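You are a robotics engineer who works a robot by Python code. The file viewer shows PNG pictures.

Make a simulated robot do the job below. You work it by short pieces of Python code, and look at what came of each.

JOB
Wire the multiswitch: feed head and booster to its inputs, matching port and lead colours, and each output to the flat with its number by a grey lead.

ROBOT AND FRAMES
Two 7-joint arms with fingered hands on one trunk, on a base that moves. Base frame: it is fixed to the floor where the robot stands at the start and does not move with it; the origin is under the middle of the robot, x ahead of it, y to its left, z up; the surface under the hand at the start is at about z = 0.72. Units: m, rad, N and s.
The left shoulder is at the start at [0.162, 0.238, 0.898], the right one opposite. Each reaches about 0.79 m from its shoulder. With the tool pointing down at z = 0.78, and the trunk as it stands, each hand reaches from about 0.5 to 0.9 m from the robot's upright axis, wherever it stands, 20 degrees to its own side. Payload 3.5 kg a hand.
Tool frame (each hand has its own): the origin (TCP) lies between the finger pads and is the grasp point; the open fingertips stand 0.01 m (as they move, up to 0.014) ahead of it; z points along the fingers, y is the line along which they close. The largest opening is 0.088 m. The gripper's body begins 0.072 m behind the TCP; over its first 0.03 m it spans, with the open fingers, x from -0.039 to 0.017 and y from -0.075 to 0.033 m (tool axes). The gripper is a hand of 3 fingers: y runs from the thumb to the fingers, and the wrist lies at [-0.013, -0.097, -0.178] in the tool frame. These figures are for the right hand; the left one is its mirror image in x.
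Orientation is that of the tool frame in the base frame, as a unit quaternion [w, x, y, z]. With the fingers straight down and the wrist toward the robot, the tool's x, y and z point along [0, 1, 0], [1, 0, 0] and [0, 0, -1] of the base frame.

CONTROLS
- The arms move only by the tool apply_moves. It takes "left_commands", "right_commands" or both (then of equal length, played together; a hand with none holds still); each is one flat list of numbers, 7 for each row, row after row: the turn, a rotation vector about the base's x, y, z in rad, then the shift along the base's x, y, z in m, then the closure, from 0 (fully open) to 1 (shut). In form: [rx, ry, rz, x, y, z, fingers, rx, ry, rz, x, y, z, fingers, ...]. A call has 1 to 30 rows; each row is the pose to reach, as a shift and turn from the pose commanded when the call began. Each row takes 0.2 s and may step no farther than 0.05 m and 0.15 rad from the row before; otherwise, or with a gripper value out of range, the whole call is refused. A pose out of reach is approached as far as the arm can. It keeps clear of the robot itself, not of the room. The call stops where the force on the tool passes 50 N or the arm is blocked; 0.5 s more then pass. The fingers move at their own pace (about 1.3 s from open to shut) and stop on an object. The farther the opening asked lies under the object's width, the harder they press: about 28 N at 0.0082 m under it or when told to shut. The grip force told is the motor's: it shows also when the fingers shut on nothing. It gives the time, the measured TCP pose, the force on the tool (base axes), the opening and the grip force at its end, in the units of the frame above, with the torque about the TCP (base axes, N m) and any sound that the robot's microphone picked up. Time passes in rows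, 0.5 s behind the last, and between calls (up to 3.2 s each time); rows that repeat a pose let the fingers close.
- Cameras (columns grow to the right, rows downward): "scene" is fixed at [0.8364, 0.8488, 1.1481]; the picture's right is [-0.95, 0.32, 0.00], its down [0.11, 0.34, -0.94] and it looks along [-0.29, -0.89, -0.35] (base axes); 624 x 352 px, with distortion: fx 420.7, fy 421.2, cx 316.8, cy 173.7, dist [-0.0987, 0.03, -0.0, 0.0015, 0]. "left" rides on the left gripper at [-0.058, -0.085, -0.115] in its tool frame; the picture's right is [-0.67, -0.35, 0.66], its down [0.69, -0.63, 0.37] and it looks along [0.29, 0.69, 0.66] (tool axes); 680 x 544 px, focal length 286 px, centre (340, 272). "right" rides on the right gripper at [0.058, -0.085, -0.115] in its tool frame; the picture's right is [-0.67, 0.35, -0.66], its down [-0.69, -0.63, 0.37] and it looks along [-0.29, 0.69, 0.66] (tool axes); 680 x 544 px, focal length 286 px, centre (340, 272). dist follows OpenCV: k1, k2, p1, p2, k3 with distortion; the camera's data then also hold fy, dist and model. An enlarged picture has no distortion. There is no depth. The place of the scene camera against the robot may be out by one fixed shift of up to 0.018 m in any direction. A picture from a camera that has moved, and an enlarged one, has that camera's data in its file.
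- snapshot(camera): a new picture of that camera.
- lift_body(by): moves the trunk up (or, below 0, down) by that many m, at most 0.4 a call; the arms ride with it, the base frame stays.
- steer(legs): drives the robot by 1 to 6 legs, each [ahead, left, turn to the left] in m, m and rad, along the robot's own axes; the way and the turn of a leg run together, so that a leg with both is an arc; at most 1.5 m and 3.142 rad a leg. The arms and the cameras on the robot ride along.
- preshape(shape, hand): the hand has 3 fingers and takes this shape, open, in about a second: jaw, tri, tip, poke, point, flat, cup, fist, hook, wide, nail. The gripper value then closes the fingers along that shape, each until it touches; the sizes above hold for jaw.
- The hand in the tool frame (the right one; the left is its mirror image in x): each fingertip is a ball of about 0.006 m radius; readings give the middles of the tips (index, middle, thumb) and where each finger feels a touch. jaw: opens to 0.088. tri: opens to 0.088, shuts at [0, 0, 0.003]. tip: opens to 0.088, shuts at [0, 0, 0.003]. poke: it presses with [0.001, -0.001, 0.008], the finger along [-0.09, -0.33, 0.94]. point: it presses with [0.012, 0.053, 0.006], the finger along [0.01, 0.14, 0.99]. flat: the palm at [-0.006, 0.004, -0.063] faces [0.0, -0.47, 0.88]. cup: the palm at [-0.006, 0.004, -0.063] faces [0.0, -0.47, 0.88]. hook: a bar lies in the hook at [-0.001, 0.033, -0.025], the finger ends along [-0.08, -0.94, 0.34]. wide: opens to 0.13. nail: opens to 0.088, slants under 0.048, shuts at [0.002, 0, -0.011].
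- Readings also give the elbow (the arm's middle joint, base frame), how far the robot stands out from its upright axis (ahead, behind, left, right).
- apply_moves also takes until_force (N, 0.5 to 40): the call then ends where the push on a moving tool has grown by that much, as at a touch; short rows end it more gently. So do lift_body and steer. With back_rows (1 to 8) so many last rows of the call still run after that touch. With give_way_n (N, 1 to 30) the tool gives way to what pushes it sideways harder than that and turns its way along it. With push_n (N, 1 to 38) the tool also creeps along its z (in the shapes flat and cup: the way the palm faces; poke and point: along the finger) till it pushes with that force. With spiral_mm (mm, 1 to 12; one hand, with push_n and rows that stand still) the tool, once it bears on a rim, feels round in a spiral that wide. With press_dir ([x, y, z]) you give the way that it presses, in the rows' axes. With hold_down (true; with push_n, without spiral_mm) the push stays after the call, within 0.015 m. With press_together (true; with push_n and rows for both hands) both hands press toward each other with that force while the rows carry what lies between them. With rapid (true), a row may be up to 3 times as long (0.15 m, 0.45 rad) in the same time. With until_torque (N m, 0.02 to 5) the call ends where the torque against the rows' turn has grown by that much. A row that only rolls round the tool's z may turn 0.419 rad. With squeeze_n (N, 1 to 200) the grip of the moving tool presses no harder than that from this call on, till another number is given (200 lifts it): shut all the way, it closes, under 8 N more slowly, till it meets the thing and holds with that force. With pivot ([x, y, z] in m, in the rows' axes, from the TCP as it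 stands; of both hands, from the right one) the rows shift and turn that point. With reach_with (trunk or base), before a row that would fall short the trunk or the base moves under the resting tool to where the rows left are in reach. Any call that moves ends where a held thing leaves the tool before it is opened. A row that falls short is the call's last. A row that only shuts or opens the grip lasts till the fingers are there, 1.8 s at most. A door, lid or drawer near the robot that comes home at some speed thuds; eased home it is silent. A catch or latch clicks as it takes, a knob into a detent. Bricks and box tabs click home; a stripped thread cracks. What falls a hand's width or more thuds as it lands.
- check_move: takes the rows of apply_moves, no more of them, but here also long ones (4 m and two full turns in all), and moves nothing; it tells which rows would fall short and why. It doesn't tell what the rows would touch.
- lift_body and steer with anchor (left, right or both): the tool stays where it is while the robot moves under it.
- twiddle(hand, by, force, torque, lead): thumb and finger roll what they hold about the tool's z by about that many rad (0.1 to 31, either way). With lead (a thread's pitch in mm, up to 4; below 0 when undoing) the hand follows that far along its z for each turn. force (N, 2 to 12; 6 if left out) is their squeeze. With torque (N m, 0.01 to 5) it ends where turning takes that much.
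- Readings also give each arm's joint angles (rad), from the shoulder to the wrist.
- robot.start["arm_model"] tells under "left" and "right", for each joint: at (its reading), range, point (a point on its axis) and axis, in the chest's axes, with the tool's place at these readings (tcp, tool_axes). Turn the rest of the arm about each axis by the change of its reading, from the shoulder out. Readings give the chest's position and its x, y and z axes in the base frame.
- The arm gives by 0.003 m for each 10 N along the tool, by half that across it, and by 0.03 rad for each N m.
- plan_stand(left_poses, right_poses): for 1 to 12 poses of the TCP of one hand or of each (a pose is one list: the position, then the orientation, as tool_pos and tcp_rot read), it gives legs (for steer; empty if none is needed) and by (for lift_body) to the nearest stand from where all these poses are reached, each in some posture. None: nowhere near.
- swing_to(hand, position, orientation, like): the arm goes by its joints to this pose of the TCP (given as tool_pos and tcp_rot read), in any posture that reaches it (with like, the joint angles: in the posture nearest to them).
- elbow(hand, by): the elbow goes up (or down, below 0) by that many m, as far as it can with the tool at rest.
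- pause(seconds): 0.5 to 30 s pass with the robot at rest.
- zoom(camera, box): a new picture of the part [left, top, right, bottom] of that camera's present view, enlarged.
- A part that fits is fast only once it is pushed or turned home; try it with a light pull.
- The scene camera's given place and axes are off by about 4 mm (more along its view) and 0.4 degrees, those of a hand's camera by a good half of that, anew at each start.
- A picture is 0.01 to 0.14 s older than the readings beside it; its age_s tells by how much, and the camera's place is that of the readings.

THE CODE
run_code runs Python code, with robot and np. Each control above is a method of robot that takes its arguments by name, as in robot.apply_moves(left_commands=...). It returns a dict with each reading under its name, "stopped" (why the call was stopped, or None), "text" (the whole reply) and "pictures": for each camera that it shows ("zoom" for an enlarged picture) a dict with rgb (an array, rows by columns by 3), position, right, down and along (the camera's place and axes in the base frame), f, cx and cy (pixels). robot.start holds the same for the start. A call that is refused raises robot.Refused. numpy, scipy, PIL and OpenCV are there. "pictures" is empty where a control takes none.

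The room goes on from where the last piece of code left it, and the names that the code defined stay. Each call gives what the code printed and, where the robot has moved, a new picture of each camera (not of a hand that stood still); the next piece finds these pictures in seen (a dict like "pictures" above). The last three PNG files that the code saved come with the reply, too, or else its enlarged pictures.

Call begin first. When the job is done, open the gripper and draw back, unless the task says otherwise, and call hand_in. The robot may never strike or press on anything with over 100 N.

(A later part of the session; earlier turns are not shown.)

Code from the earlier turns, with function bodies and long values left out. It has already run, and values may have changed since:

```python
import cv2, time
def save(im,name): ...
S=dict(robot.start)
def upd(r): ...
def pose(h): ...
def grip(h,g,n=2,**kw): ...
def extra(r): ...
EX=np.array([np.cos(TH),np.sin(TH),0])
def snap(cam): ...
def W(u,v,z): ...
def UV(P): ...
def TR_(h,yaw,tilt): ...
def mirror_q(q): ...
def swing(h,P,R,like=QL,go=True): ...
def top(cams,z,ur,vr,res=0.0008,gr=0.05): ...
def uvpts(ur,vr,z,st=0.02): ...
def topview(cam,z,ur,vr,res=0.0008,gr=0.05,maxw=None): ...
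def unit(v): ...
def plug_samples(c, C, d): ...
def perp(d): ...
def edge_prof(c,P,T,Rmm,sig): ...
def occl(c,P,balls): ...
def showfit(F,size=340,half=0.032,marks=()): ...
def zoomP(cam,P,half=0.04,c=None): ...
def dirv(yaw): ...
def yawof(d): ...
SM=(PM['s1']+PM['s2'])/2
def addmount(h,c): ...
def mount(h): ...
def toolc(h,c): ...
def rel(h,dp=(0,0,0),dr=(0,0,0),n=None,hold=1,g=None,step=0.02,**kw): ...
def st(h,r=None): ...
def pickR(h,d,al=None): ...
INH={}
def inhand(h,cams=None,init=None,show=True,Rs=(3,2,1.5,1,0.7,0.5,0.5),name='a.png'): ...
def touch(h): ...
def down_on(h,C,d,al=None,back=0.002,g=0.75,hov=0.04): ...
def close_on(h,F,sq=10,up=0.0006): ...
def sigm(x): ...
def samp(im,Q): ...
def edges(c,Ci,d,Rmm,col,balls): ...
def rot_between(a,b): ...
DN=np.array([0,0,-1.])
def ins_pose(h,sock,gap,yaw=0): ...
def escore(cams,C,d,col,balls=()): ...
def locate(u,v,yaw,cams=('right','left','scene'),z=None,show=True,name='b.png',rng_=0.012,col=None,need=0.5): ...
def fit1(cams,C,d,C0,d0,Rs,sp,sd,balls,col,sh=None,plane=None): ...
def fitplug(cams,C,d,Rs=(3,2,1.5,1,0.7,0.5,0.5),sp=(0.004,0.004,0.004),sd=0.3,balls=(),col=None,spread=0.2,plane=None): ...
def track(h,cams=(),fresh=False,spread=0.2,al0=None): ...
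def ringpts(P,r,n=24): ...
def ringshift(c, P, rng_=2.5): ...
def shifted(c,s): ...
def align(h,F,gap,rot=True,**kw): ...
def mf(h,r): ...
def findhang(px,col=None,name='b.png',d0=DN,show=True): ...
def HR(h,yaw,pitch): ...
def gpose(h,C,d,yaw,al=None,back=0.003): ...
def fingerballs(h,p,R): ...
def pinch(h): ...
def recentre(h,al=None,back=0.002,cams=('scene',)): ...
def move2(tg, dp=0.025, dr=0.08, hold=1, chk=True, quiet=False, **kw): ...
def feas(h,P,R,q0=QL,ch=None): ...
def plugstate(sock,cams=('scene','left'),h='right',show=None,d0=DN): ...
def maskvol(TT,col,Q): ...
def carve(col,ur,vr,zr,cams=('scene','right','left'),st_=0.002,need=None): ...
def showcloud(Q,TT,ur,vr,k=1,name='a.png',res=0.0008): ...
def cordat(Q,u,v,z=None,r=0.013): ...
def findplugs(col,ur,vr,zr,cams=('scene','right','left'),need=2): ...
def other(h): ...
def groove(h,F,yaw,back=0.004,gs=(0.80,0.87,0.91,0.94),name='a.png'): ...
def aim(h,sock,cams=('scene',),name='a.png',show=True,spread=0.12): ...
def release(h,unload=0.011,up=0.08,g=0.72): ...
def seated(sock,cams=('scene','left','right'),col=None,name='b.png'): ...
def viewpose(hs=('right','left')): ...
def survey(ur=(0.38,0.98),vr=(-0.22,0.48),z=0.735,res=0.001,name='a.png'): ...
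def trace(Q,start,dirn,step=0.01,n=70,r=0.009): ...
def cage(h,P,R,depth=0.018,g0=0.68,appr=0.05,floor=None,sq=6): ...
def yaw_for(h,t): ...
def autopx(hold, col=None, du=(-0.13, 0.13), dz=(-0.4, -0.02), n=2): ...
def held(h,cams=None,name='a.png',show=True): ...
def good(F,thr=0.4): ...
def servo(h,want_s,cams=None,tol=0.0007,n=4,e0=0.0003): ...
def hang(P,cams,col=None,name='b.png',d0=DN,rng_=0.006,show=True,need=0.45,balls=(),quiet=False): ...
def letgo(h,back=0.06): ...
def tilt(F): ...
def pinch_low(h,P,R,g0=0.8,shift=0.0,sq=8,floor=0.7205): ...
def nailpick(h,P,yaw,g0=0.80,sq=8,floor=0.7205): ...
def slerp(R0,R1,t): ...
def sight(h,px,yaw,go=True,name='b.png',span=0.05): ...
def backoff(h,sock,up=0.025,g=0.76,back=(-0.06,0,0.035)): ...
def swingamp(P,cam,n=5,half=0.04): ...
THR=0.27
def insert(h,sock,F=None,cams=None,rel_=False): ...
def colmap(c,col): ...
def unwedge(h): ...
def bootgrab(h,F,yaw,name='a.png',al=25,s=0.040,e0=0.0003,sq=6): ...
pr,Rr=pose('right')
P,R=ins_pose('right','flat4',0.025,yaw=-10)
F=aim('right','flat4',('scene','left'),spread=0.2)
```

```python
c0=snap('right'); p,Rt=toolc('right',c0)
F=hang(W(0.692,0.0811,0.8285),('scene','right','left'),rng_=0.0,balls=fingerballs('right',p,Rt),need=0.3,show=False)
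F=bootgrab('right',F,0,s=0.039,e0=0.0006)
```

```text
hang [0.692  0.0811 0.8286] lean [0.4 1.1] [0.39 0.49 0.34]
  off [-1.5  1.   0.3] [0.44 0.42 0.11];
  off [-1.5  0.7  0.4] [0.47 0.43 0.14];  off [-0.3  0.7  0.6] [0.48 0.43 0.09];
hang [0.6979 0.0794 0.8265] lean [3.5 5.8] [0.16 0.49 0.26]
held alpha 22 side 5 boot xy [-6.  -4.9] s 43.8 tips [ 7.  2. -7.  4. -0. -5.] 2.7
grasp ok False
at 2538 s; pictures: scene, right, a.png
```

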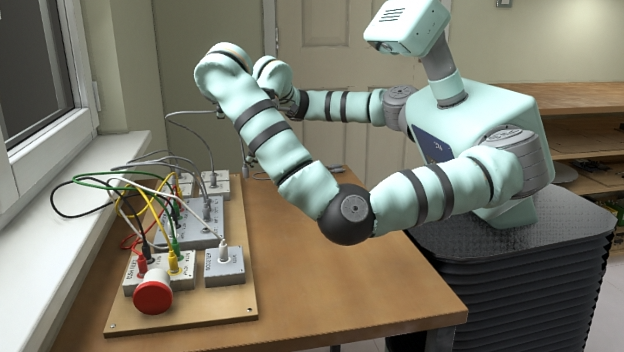

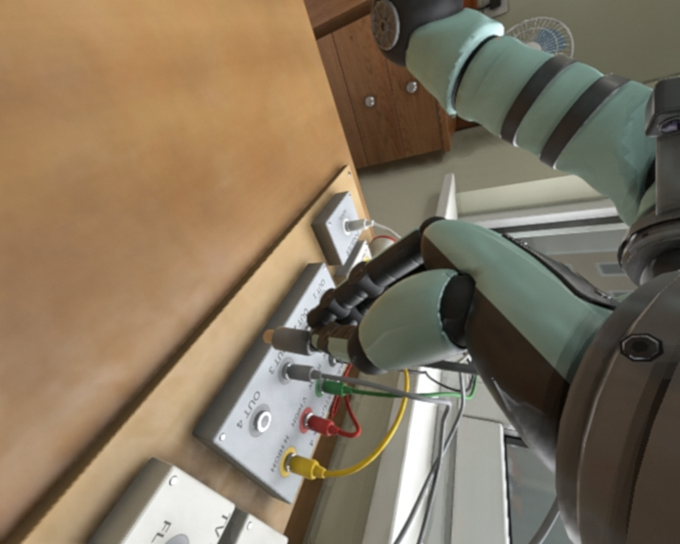

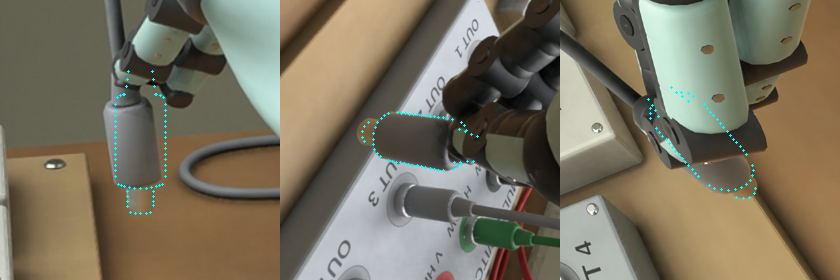

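```python
grip('right',0.62,3,squeeze_n=200); upd(robot.pause(seconds=7))
c0=snap('right'); p,Rt=toolc('right',c0)
F=hang(W(0.693,0.081,0.828),('scene','right'),balls=fingerballs('right',p,Rt),need=0.35)
assert good(F,0.35)
F['d']=unit(F['d']+DN*2)
F=bootgrab('right',F,0,s=0.0385,e0=0.0016)
```

```text
hang [0.6928 0.0827 0.8281] lean [-10.1  -2.8] [0.4  0.47]
  off [-2.  -0.   1.7] [0.45 0.4  0.07];  off [ 0.8  0.5 -0.5] [0.43 0.39 0.05];
  off [ 0.9  0.6 -0.7] [0.44 0.39 0.23];  off [ 0.   0.2 -1.2] [0.45 0.39 0.19];
hang [0.6933 0.083  0.8275] lean [ -8.7 -13. ] [0.35 0.47 0.07]
held alpha 32 side -13 boot xy [2.7 2.9] s 36.8 tips [ 7.  8. -7.  6. -0. -6.] 5.7
grasp ok True
at 2559 s; pictures: scene, right, b.png, a.png
```

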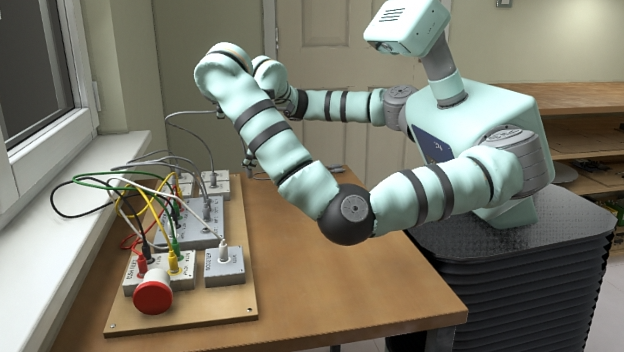

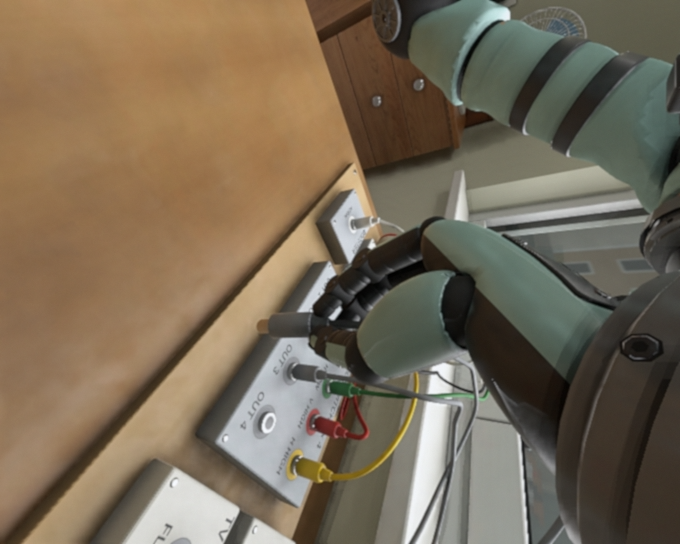

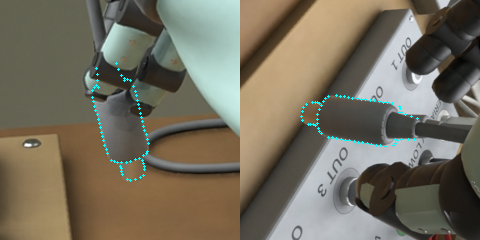

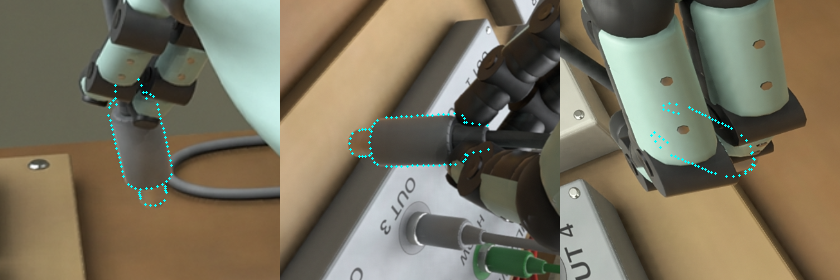

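```python
P,R=ins_pose('right','out4',0.022,yaw=-5)
pr,Rr=pose('right')
move2({'right':[(pr+W(0.01,-0.015,0.005)-W(0,0,0),Rr),(P+[0,0,0.012],R),(P,R)],
       'left':[(W(0.765,0.08,0.955),HR('left',10,32)),(W(0.835,0.085,0.93),HR('left',10,32)),(W(0.838,0.085,0.91),HR('left',10,32))]},dp=0.012,dr=0.06)
upd(robot.pause(seconds=0.5))
F=aim('right','out4',('scene','left'),spread=0.25); st('right'); print(S['right_fingertips'])
```

```text
right [0.7874 0.0586 0.8219] err 0.0019 0.6 F [-0.2, -0.5, -0.6] q [ 1.52  0.96 -0.61  1.72 -2.1   1.16  2.18]
left [0.8364 0.0841 0.9108] err 0.0020 0.1 F [-0.6, -0.1, -0.1] q [ 1.9   0.44 -0.36  0.77 -1.91  1.48  1.86]
t 2563.3 tip-sock [ 5.8 -1.5 21.4] lean [ 8.4 -1.8] alpha 23 side -13 [ 8.7 -0.7 17.1] [0.5  0.4  0.55] [99, 12, 15]
right [0.7874 0.0586 0.8219] F [-0.7, 0.5, 0.2] T [0.01, 0.01, 0.02] w 0.0096 ff 5.4 tips [0.007, 0.0085, 0.002] [-0.0005, -0.0064, 0.001] 
[[0.007, 0.0085, 0.002], [-0.0067, 0.0062, 0.0007], [-0.0005, -0.0064, 0.001]]
at 2563 s; pictures: scene, right, left, a.png
```

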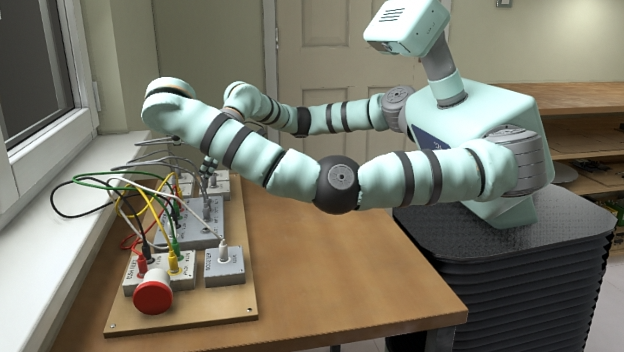

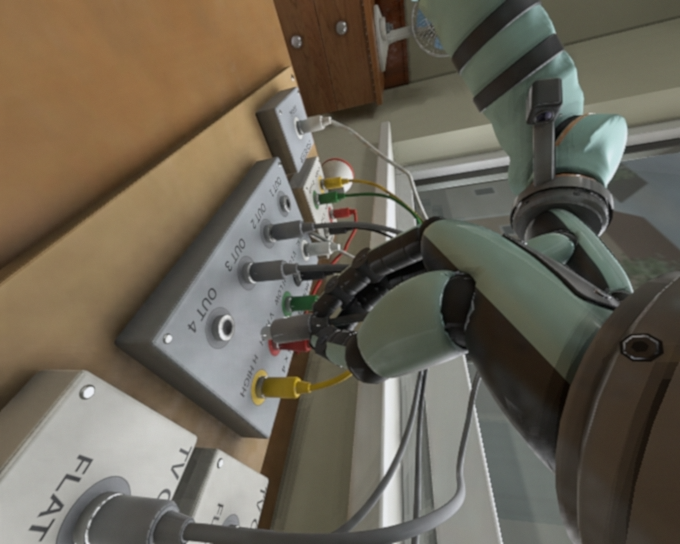

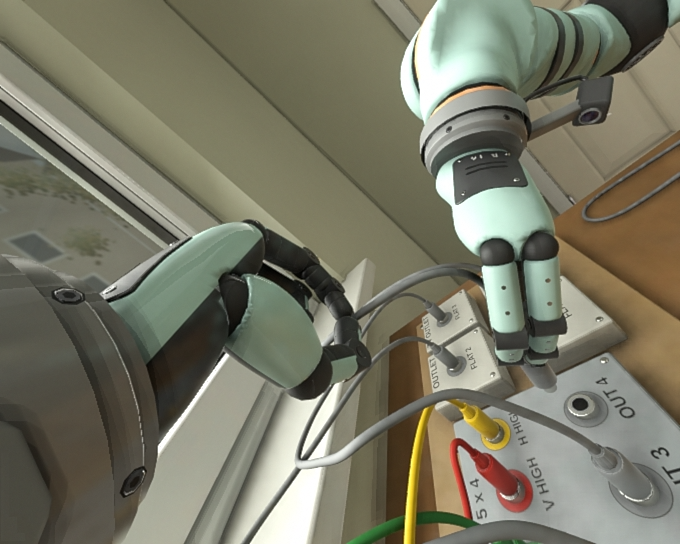

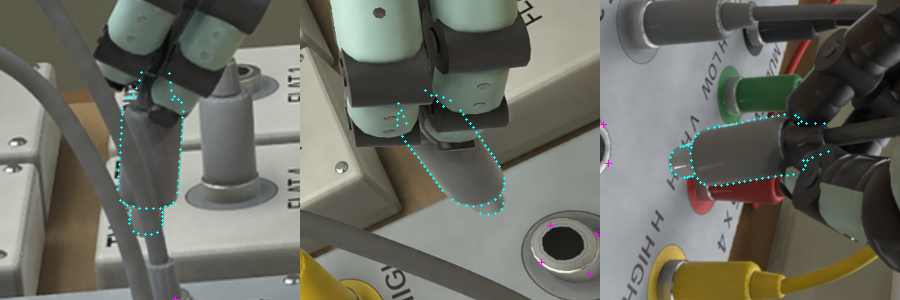

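```python
rel('left',[0,0,-0.012],step=0.01)
F=aim('right','out4',('scene','left'),spread=0.1,show=False)
insert('right','out4',F,cams=('left',))
```

```text
t 2564.1 tip-sock [ 8.9  0.5 22.2] lean [13.1  0.2] alpha 18 side -11 [ 7.3  0.1 18.1] [0.37 0.46 0.55] [99, 16, 16]
t 2565.2 tip-sock [1.7 0.5 4.1] lean [1.5 0.6] alpha 17 side -10 [ 6.9  0.4 18.7] [0.37 0.5 ] [12, 11]
t 2565.9 tip-sock [0.8 3.3 2.5] lean [3.4 1.6] alpha 15 side -8 [ 6.6  0.7 19.6] [0.4 0.5] [12, 11]
t 2566.6 tip-sock [-3.7 -3.7  4.1] lean [-8.2 -3.2] alpha 23 side -13 [ 6.8  0.2 22.3] [0.14 0.39] [13, 13]
Traceback (most recent call last):
  File "code222", line 3, in <module>
    insert('right','out4',F,cams=('left',))
    ~~~~~~^^^^^^^^^^^^^^^^^^^^^^^^^^^^^^^^^
  File "code155", line 9, in insert
    F=aim(h,sock,cams,name='c.png'); assert good(F,THR),'aim poor'
                                            ~~~~^^^^^^^
AssertionError: aim poor
at 2567 s; pictures: scene, right, left, c.png
```

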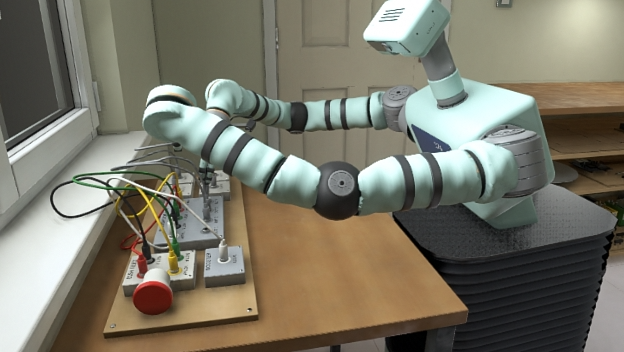

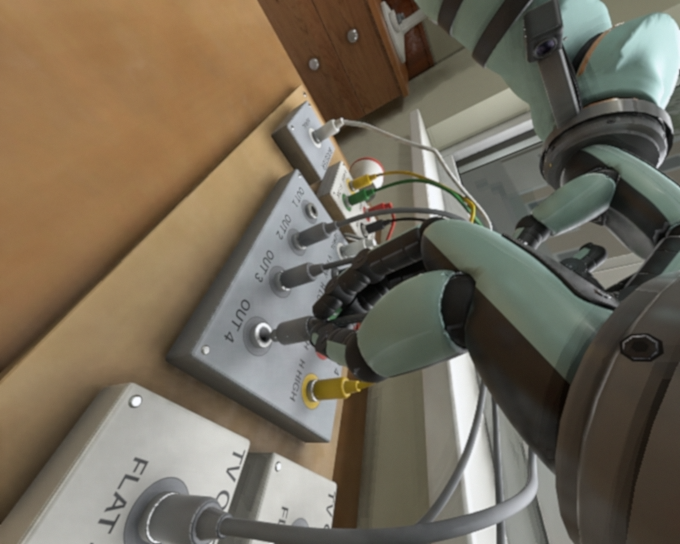

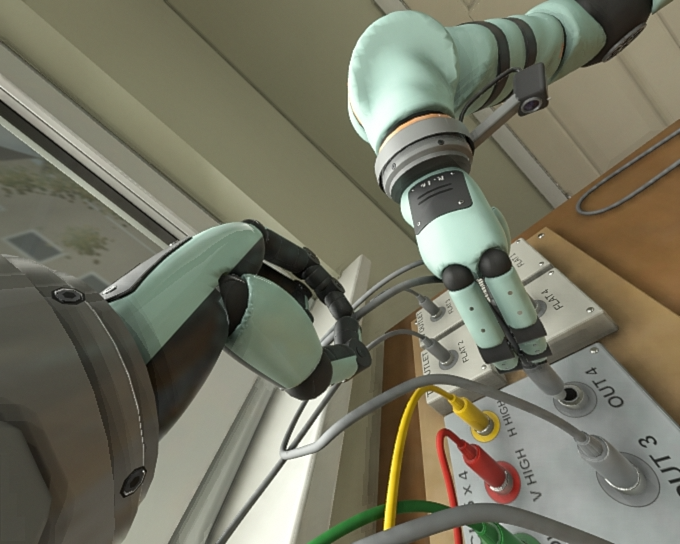

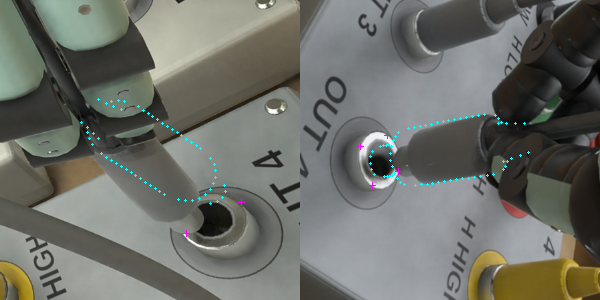

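```python
rel('right',[0,0,0.005]); rel('left',[0,0,0.012]); upd(robot.pause(seconds=1.5)); print(S['right_fingertips'],S['right_finger_force'])
dt=unit([np.sin(np.radians(9)),-0.1,1]); INH['right']=(np.array([0.002,0.003,0.003])+dt*(0.039-SM),dt)
F=aim('right','out4',('scene','left'),spread=0.2)
F=aim('right','out4',('scene','left'),spread=0.1,name='b.png')
```

```text
[[0.0075, -0.0013, 0.003], [-0.0076, -0.0003, 0.0039], [-0.0011, -0.0027, 0.0025]] 5.9
t 2570.2 tip-sock [ 3.6 -1.7  7.1] lean [ 3.6 -5.2] alpha 11 side -13 [ 4.5  1.6 23.9] [0.22 0.27 0.27] [99, 11, 10]
t 2570.2 tip-sock [ 6.7 -3.1  2. ] lean [ 5.2 -6.7] alpha 9 side -14 [ 4.8  1.1 29.3] [0.35 0.33 0.51] [99, 12, 11]
at 2570 s; pictures: scene, right, left, a.png, b.png
```

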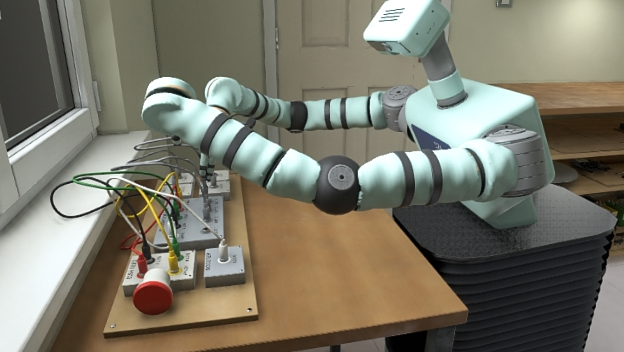

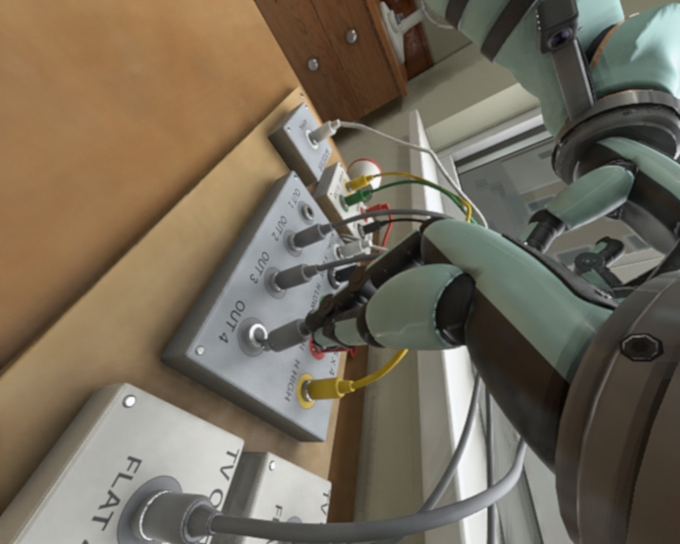

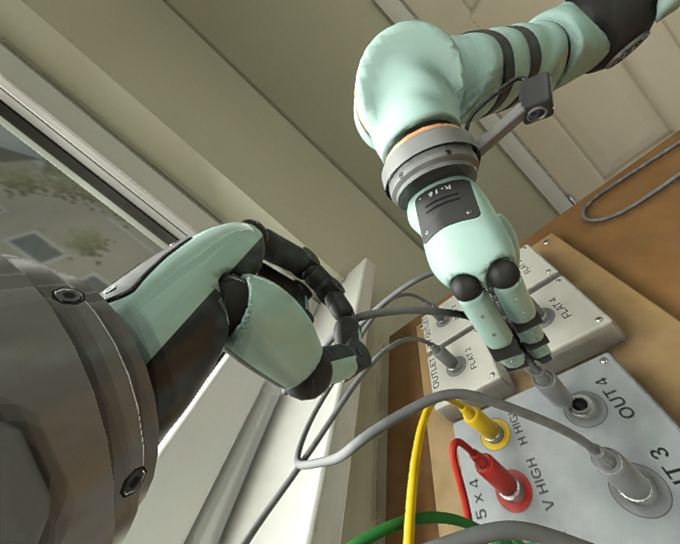

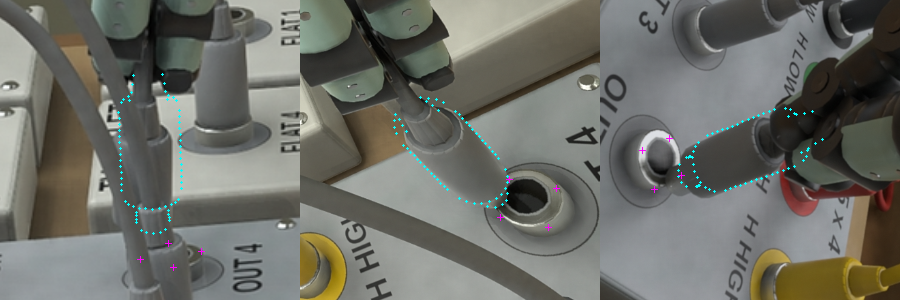

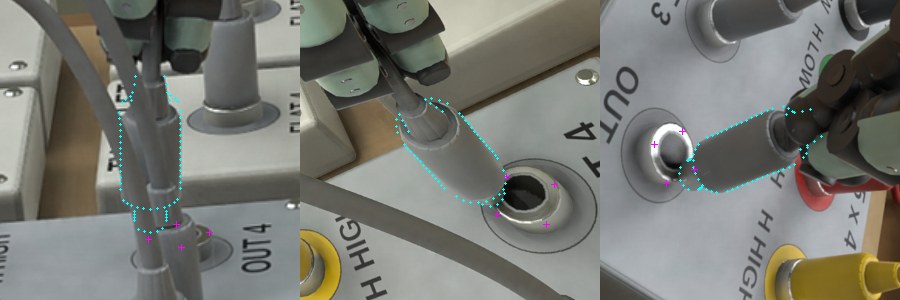

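```python
pr,Rr_=pose('right'); pl,Rl=pose('left'); Rr=TR_('right',0,25)
move2({'right':[(pr+[0,0,0.035],Rr_),(W(0.68,0.065,0.86),Rr)],'left':[(pl+[0,0,0.03],Rl),(W(0.75,0.085,0.96),HR('left',10,32))]},dp=0.012,dr=0.06,quiet=True)
unwedge('right')
move2({'right':[(W(0.62,0.02,0.87),Rr)]},dp=0.015,quiet=True)
upd(robot.pause(seconds=12))
o=autopx('left',dz=(-0.18,-0.08),du=(-0.09,0.09),n=2)
save(zoomP('scene',W(0.73,0.085,0.86),0.12)['rgb'],'a.png')
```

```text
[([236.0, 177.0], 0.7), ([187.0, 198.0], 0.52)]
at 2594 s; pictures: scene, right, left, a.png
```

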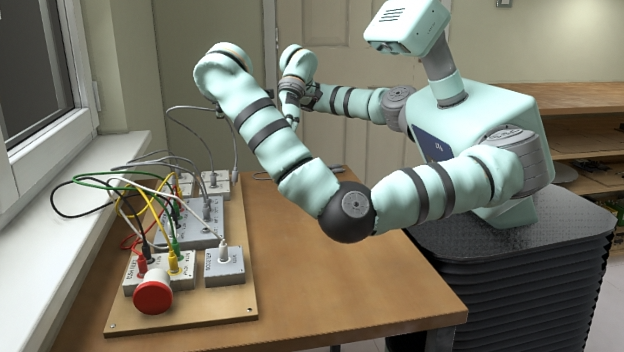

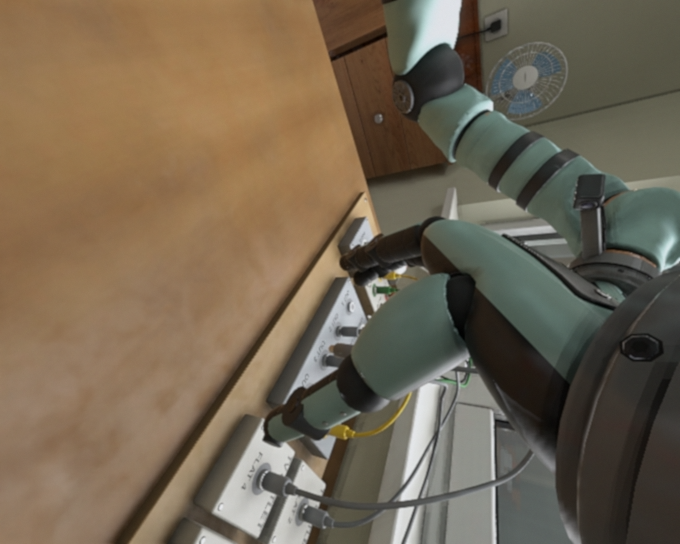

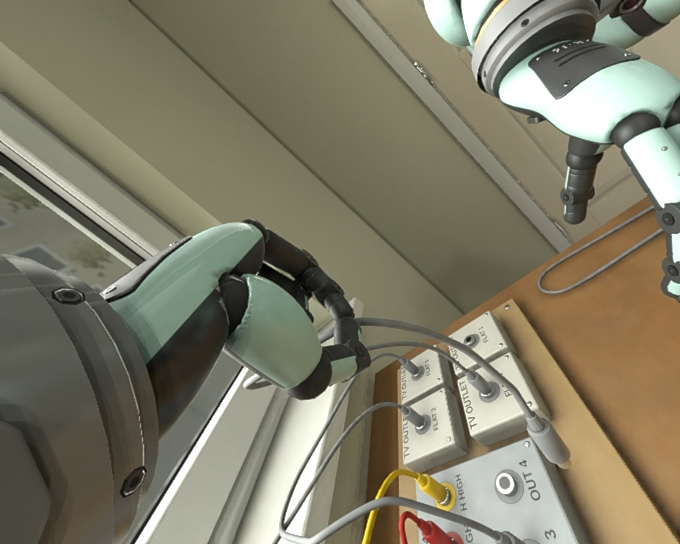

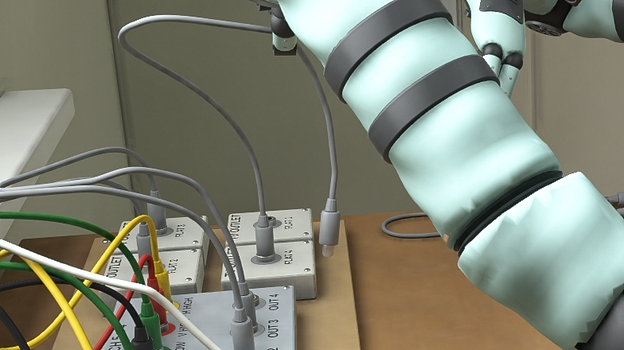

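```python
def good(F,thr=0.34): return (F['q']>thr).sum()>=2
F=sight('right',o[0][0],0)
F=bootgrab('right',F,0,s=0.039,e0=0.0005)
```

```text
hang [0.7231 0.0664 0.8145] lean [7.8 5.5] [0.54 0.34 0.22]
Traceback (most recent call last):
  File "code225", line 2, in <module>
    F=sight('right',o[0][0],0)
  File "code133", line 10, in sight
    F=hang(P,('scene',h,other(h)),rng_=0.003,d0=DN,balls=balls,name=name,need=0.3); assert good(F),'only one view fits'
                                                                                           ~~~~^^^
AssertionError: only one view fits
at 2599 s; pictures: scene, right, b.png
```

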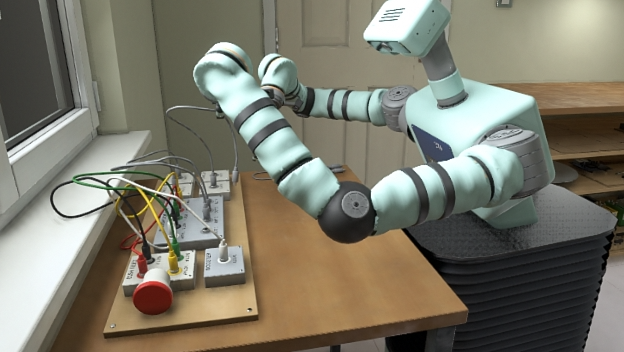

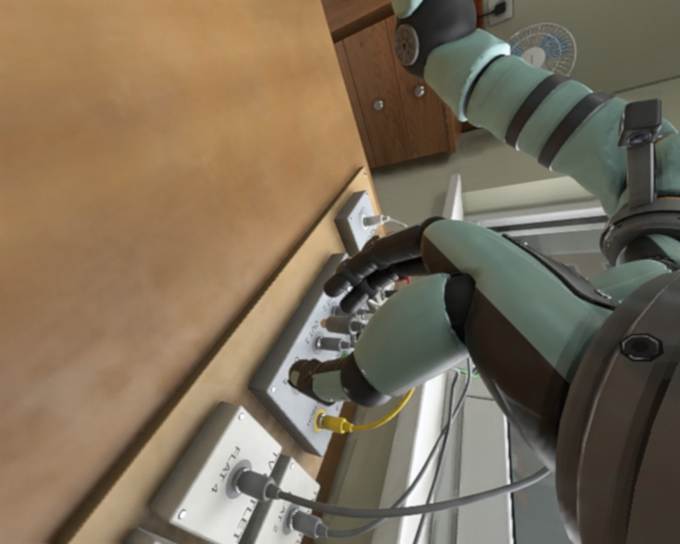

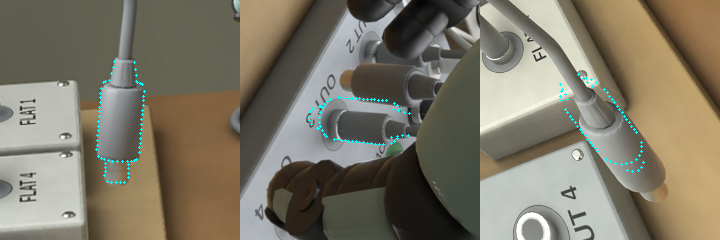

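```python
move2({'right':[(W(0.58,0.0,0.88),Rr)]},dp=0.02,quiet=True)
move2({'left':[(W(0.69,0.07,0.955),HR('left',10,32))]},dp=0.008,quiet=True)
upd(robot.pause(seconds=10))
o=autopx('left',dz=(-0.18,-0.10),du=(-0.06,0.06),n=1)
F=sight('right',o[0][0],0,span=0.025)
F=bootgrab('right',F,0,s=0.039,e0=0.0005)
```

```text
[([262.0, 174.0], 0.63)]
hang [0.6658 0.0665 0.8158] lean [8.1 8.7] [0.47 0.36 0.49]
  off [-0.4  2.2  1.1] [0.37 0.48 0.2 ];  off [-0.  -0.3  0.3] [0.36 0.49 0.09];
  off [-0.1 -2.2 -0.6] [0.35 0.46 0.13];  off [0.3 1.3 0.4] [0.34 0.46 0.15];  off [0.3 0.9 0.5] [0.36 0.46 0.13];
hang [0.6701 0.069  0.8162] lean [13.5  5.1] [0.48 0.32 0.3 ]
held alpha 17 side -0 boot xy [-1.8  4.5] s 41.7 tips [ 7.  6. -8.  8.  0. -6.] 4.4
grasp ok False
at 2633 s; pictures: scene, right, left, b.png, a.png
```

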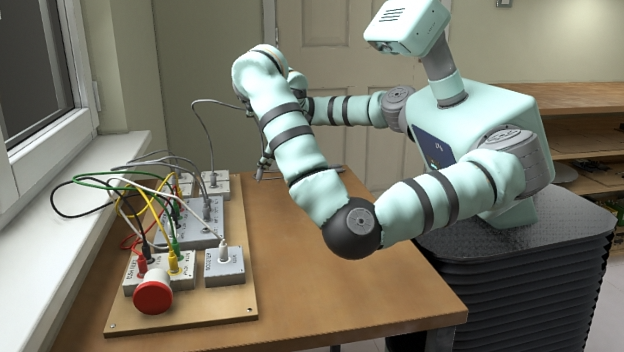

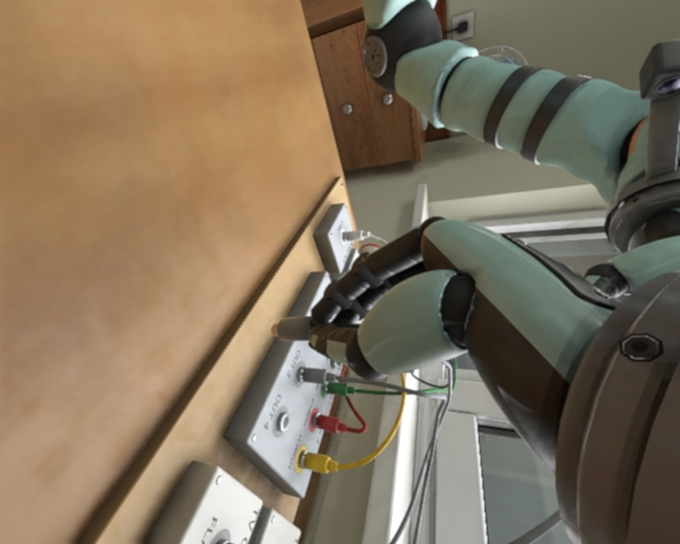

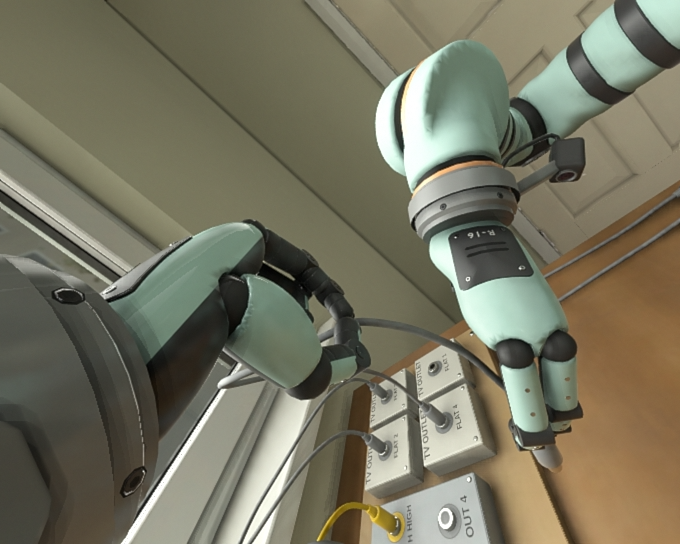

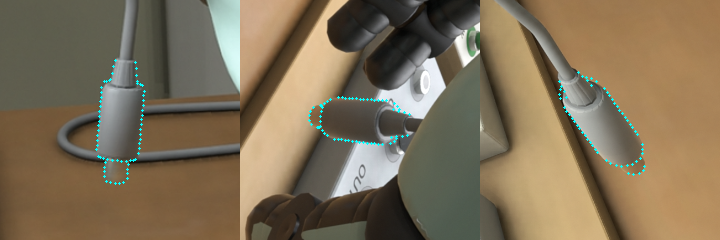

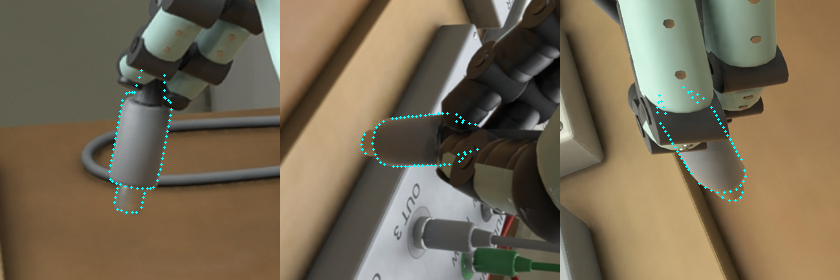

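```python
P,R=ins_pose('right','out4',0.010,yaw=-5)
pr,Rr=pose('right')
off=W(0.055,0.012,0.102)-W(0,0,0)
move2({'right':[(P+[0,0,0.012]-EX*0.05,R),(P+[0,0,0.008],R),(P,R)],
       'left':[(P+[0,0,0.012]-EX*0.05+off,HR('left',10,32)),(P+[0,0,0.008]+off,HR('left',10,32)),(P+off-[0,0,0.004],HR('left',10,32))]},dp=0.012,dr=0.06)
upd(robot.pause(seconds=0.5))
F=aim('right','out4',('scene','left'),spread=0.2); st('right'); print(S['right_fingertips'])
```

```text
right [0.784  0.0586 0.815 ] err 0.0010 0.3 F [1.0, 0.5, -0.1] q [ 1.76  0.9  -0.79  1.45 -2.    1.49  2.02]
left [0.8396 0.0691 0.9139] err 0.0018 0.1 F [0.1, -0.6, -0.1] q [ 1.95  0.41 -0.41  0.69 -1.85  1.44  1.84]
t 2638.2 tip-sock [ 6.6  7.4 10.9] lean [ 9.  10.1] alpha 8 side 11 [ 1.9  7.8 21.8] [0.37 0.35 0.45] [99, 12, 15]
right [0.784  0.0585 0.815 ] F [-0.1, 0.8, -0.4] T [-0.04, -0.02, -0.02] w 0.002 ff 4.0 tips [0.0072, 0.0035, 0.0029] [0.0006, -0.0042, 0.0019] 
[[0.0072, 0.0035, 0.0029], [-0.0071, 0.0066, 0.0031], [0.0006, -0.0042, 0.0019]]
at 2638 s; pictures: scene, right, left, a.png
```

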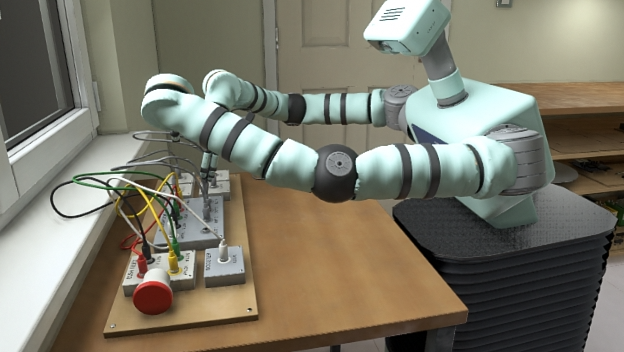

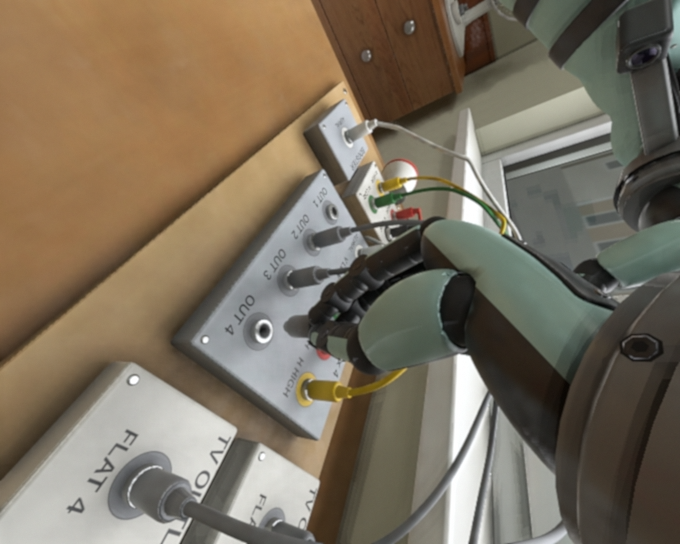

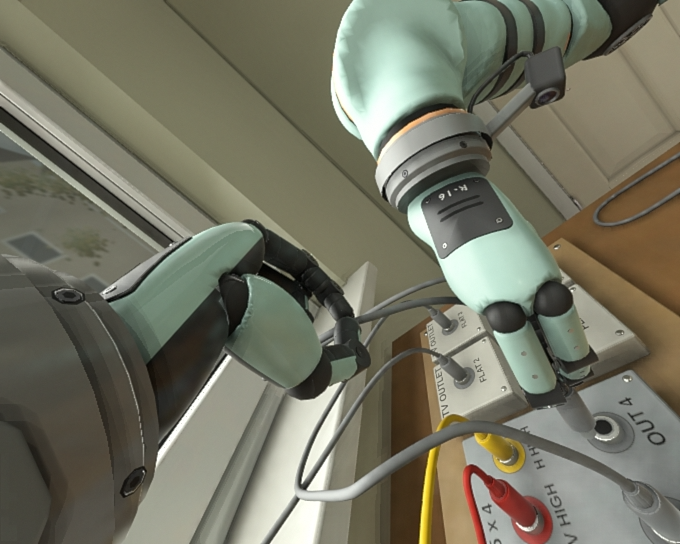

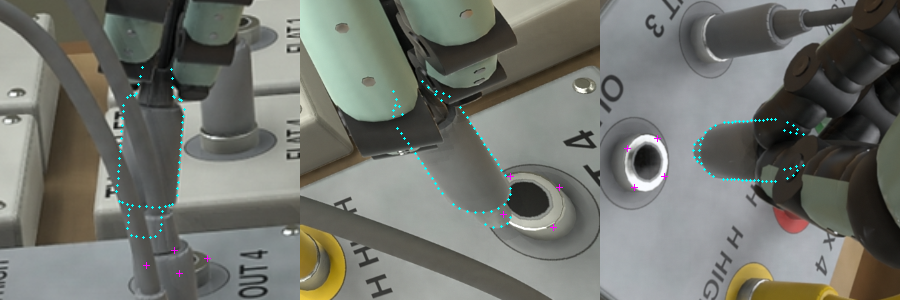

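```python
rel('left',W(0.008,0.022,0.002)-W(0,0,0),step=0.008); upd(robot.pause(seconds=0.5))
F=aim('right','out4',('scene','left'),spread=0.15); print(S['right_fingertips'],S['right_finger_force'])
```

```text
t 2639.9 tip-sock [5.2 3.  8. ] lean [6.9 2.1] alpha 10 side 3 [ 2.1  5.4 24.5] [0.37 0.23 0.46] [99, 15, 15]
[[0.0057, 0.0025, 0.0033], [-0.0071, 0.0066, 0.0031], [-0.0003, -0.004, 0.0016]] 5.2
at 2640 s; pictures: scene, left, a.png
```

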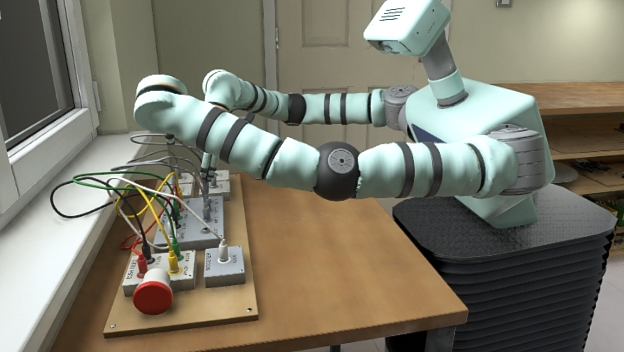

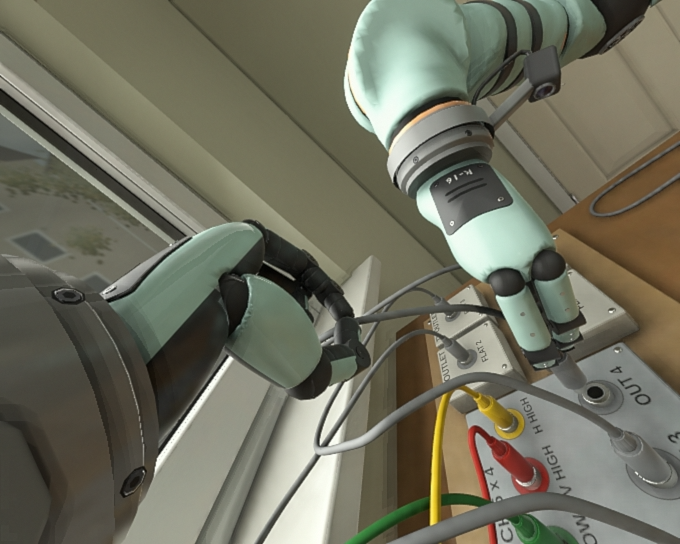

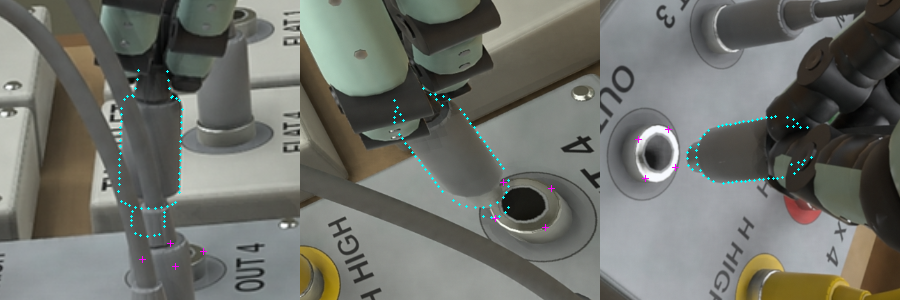

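```python
_colmap0=colmap
def colmap(c,col):
    if col!='greyd': return _colmap0(c,col)
    if '_dgreyd' not in c:
        lab=cv2.GaussianBlur(cv2.cvtColor(c['rgb'],cv2.COLOR_RGB2LAB).astype(np.float32),(0,0),1.0); L=lab[...,0]; ch=np.hypot(lab[...,1]-128,lab[...,2]-128)
        c['_dgreyd']=(sigm((L-50)/8)*sigm((138-L)/5)*sigm((12-ch)/1.5)).astype(np.float32)
    return c['_dgreyd']
COL='greyd'
Ct,dt=INH['right']; INH['right']=(Ct-dt*0.002,dt)
F=aim('right','out4',('scene','left'),spread=0.15)
F=aim('right','out4',('left',),spread=0.15,name='b.png')
save(np.hstack([cv2.resize(zoomP(k,F['C'],0.022)['rgb'],(600,480)) for k in ('left','right')]),'c.png')
```

```text
t 2639.9 tip-sock [4.6 1.9 9.8] lean [5.9 2.8] alpha 11 side 3 [ 2.5  4.5 22.7] [0.43 0.32 0.64] [99, 16, 15]
t 2639.9 tip-sock [4.5 2.  9.7] lean [5.4 2.7] alpha 11 side 3 [ 2.4  4.5 22.7] [0.32 0.64] [16, 14]
at 2640 s; pictures: a.png, b.png, c.png
```

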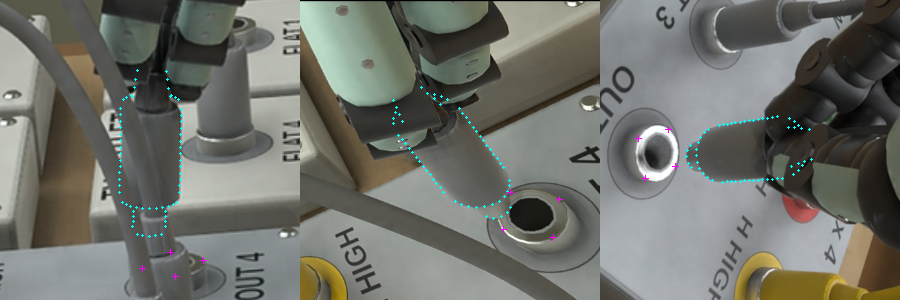

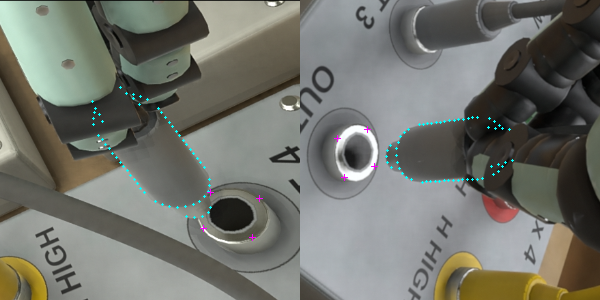

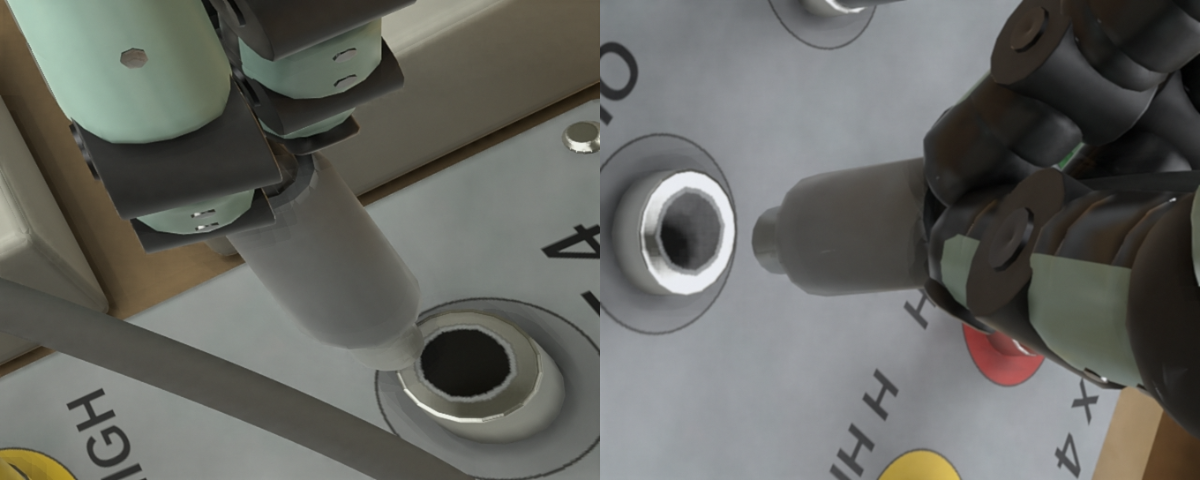

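```python
def insert2(h,sock,F,cams,follow=0.006):
    o=other(h)
    for k in range(5):
        r=align(h,F,0.004 if tilt(F)>2.5 else 0.003,rot=tilt(F)>3.0,until_force=4)
        if r['stopped']: st(h,r); raise RuntimeError('touched while aligning')
        if k==0 and follow: rel(o,[0,0,-0.003])
        F=aim(h,sock,cams,name='c.png',spread=0.1); assert good(F,THR),'aim poor'
        if np.hypot(*F['err'][:2])<0.0009 and tilt(F)<4.5: break
    assert np.hypot(*F['err'][:2])<0.0013
    align(h,F,0.0,rot=False); z0=pose(h)[0][2]; snapd=False; log=[]
    for i in range(16):
        r=rel(h,[0,0,-0.002],hold=2); f=np.array(mf(h,r)); log.append('%.1f:%.0f'%((pose(h)[0][2]-z0)*1000,f[2])+('*' if 'heard' in r['text'] else ''))
        if 'heard' in r['text']: log.append(extra(r))
        snapd|='snap' in r['text']
        if r['stopped'] or np.hypot(f[0],f[1])>6 or f[2]>21 or (snapd and f[2]>13): break
        if i==1 and follow: rel(o,[0,0,-follow])
        if not snapd and i in (2,4,7):
            F=aim(h,sock,cams,name='c.png',spread=0)
            if tilt(F)>11 or np.hypot(*F['err'][:2])>0.0025: print(log); raise RuntimeError('plug askew')
    print(' '.join(log),UV(f).round(1)); assert snapd,'no snap'
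insert2('right','out4',F,('scene','left'),follow=0.008)
```

```text
t 2641.2 tip-sock [-1.9  0.6  4.4] lean [-2.5 -1.6] alpha 14 side 1 [ 3.9  4.5 22.6] [0.47 0.32 0.61] [99, 11, 11]
t 2641.8 tip-sock [-0.6 -1.4  3.6] lean [-2.6 -2.5] alpha 14 side 0 [ 3.9  4.4 22.2] [0.54 0.34 0.63] [99, 12, 12]
t 2642.4 tip-sock [-0.1  1.1  4. ] lean [-0.4  1.6] alpha 14 side 2 [ 3.8  4.8 23.6] [0.47 0.33 0.65] [99, 11, 13]
t 2643.1 tip-sock [-0.2 -1.4  3.1] lean [-1.1 -0.5] alpha 15 side -0 [ 3.9  4.4 22.9] [0.52 0.35 0.64] [99, 11, 12]
t 2643.9 tip-sock [-0.3  0.9  3.2] lean [-1.3 -0.2] alpha 15 side 0 [ 3.8  4.4 22.9] [0.49 0.39 0.63] [99, 10, 11]
t 2647.3 tip-sock [-0.4 -0.3 -2.8] lean [-0.4 -1.4] alpha 14 side -1 [ 3.2  5.6 23. ] [0.44 0.42 0.7 ] [99, 8, 9]
t 2648.9 tip-sock [-0.2 -0.1 -3.7] lean [-0.1 -0.1] alpha 14 side -0 [ 3.5  4.9 20.8] [0.44 0.39 0.8 ] [99, 7, 10]
-0.2:4 -1.3:7 -4.6:6 -4.7:8 -7.4:9 -6.7:11 -9.3:10* heard: snap -11.5:11 -11.7:13 -12.5:18 [ 0.5  0.9 17.6]
at 2652 s; pictures: scene, right, left, c.png
```

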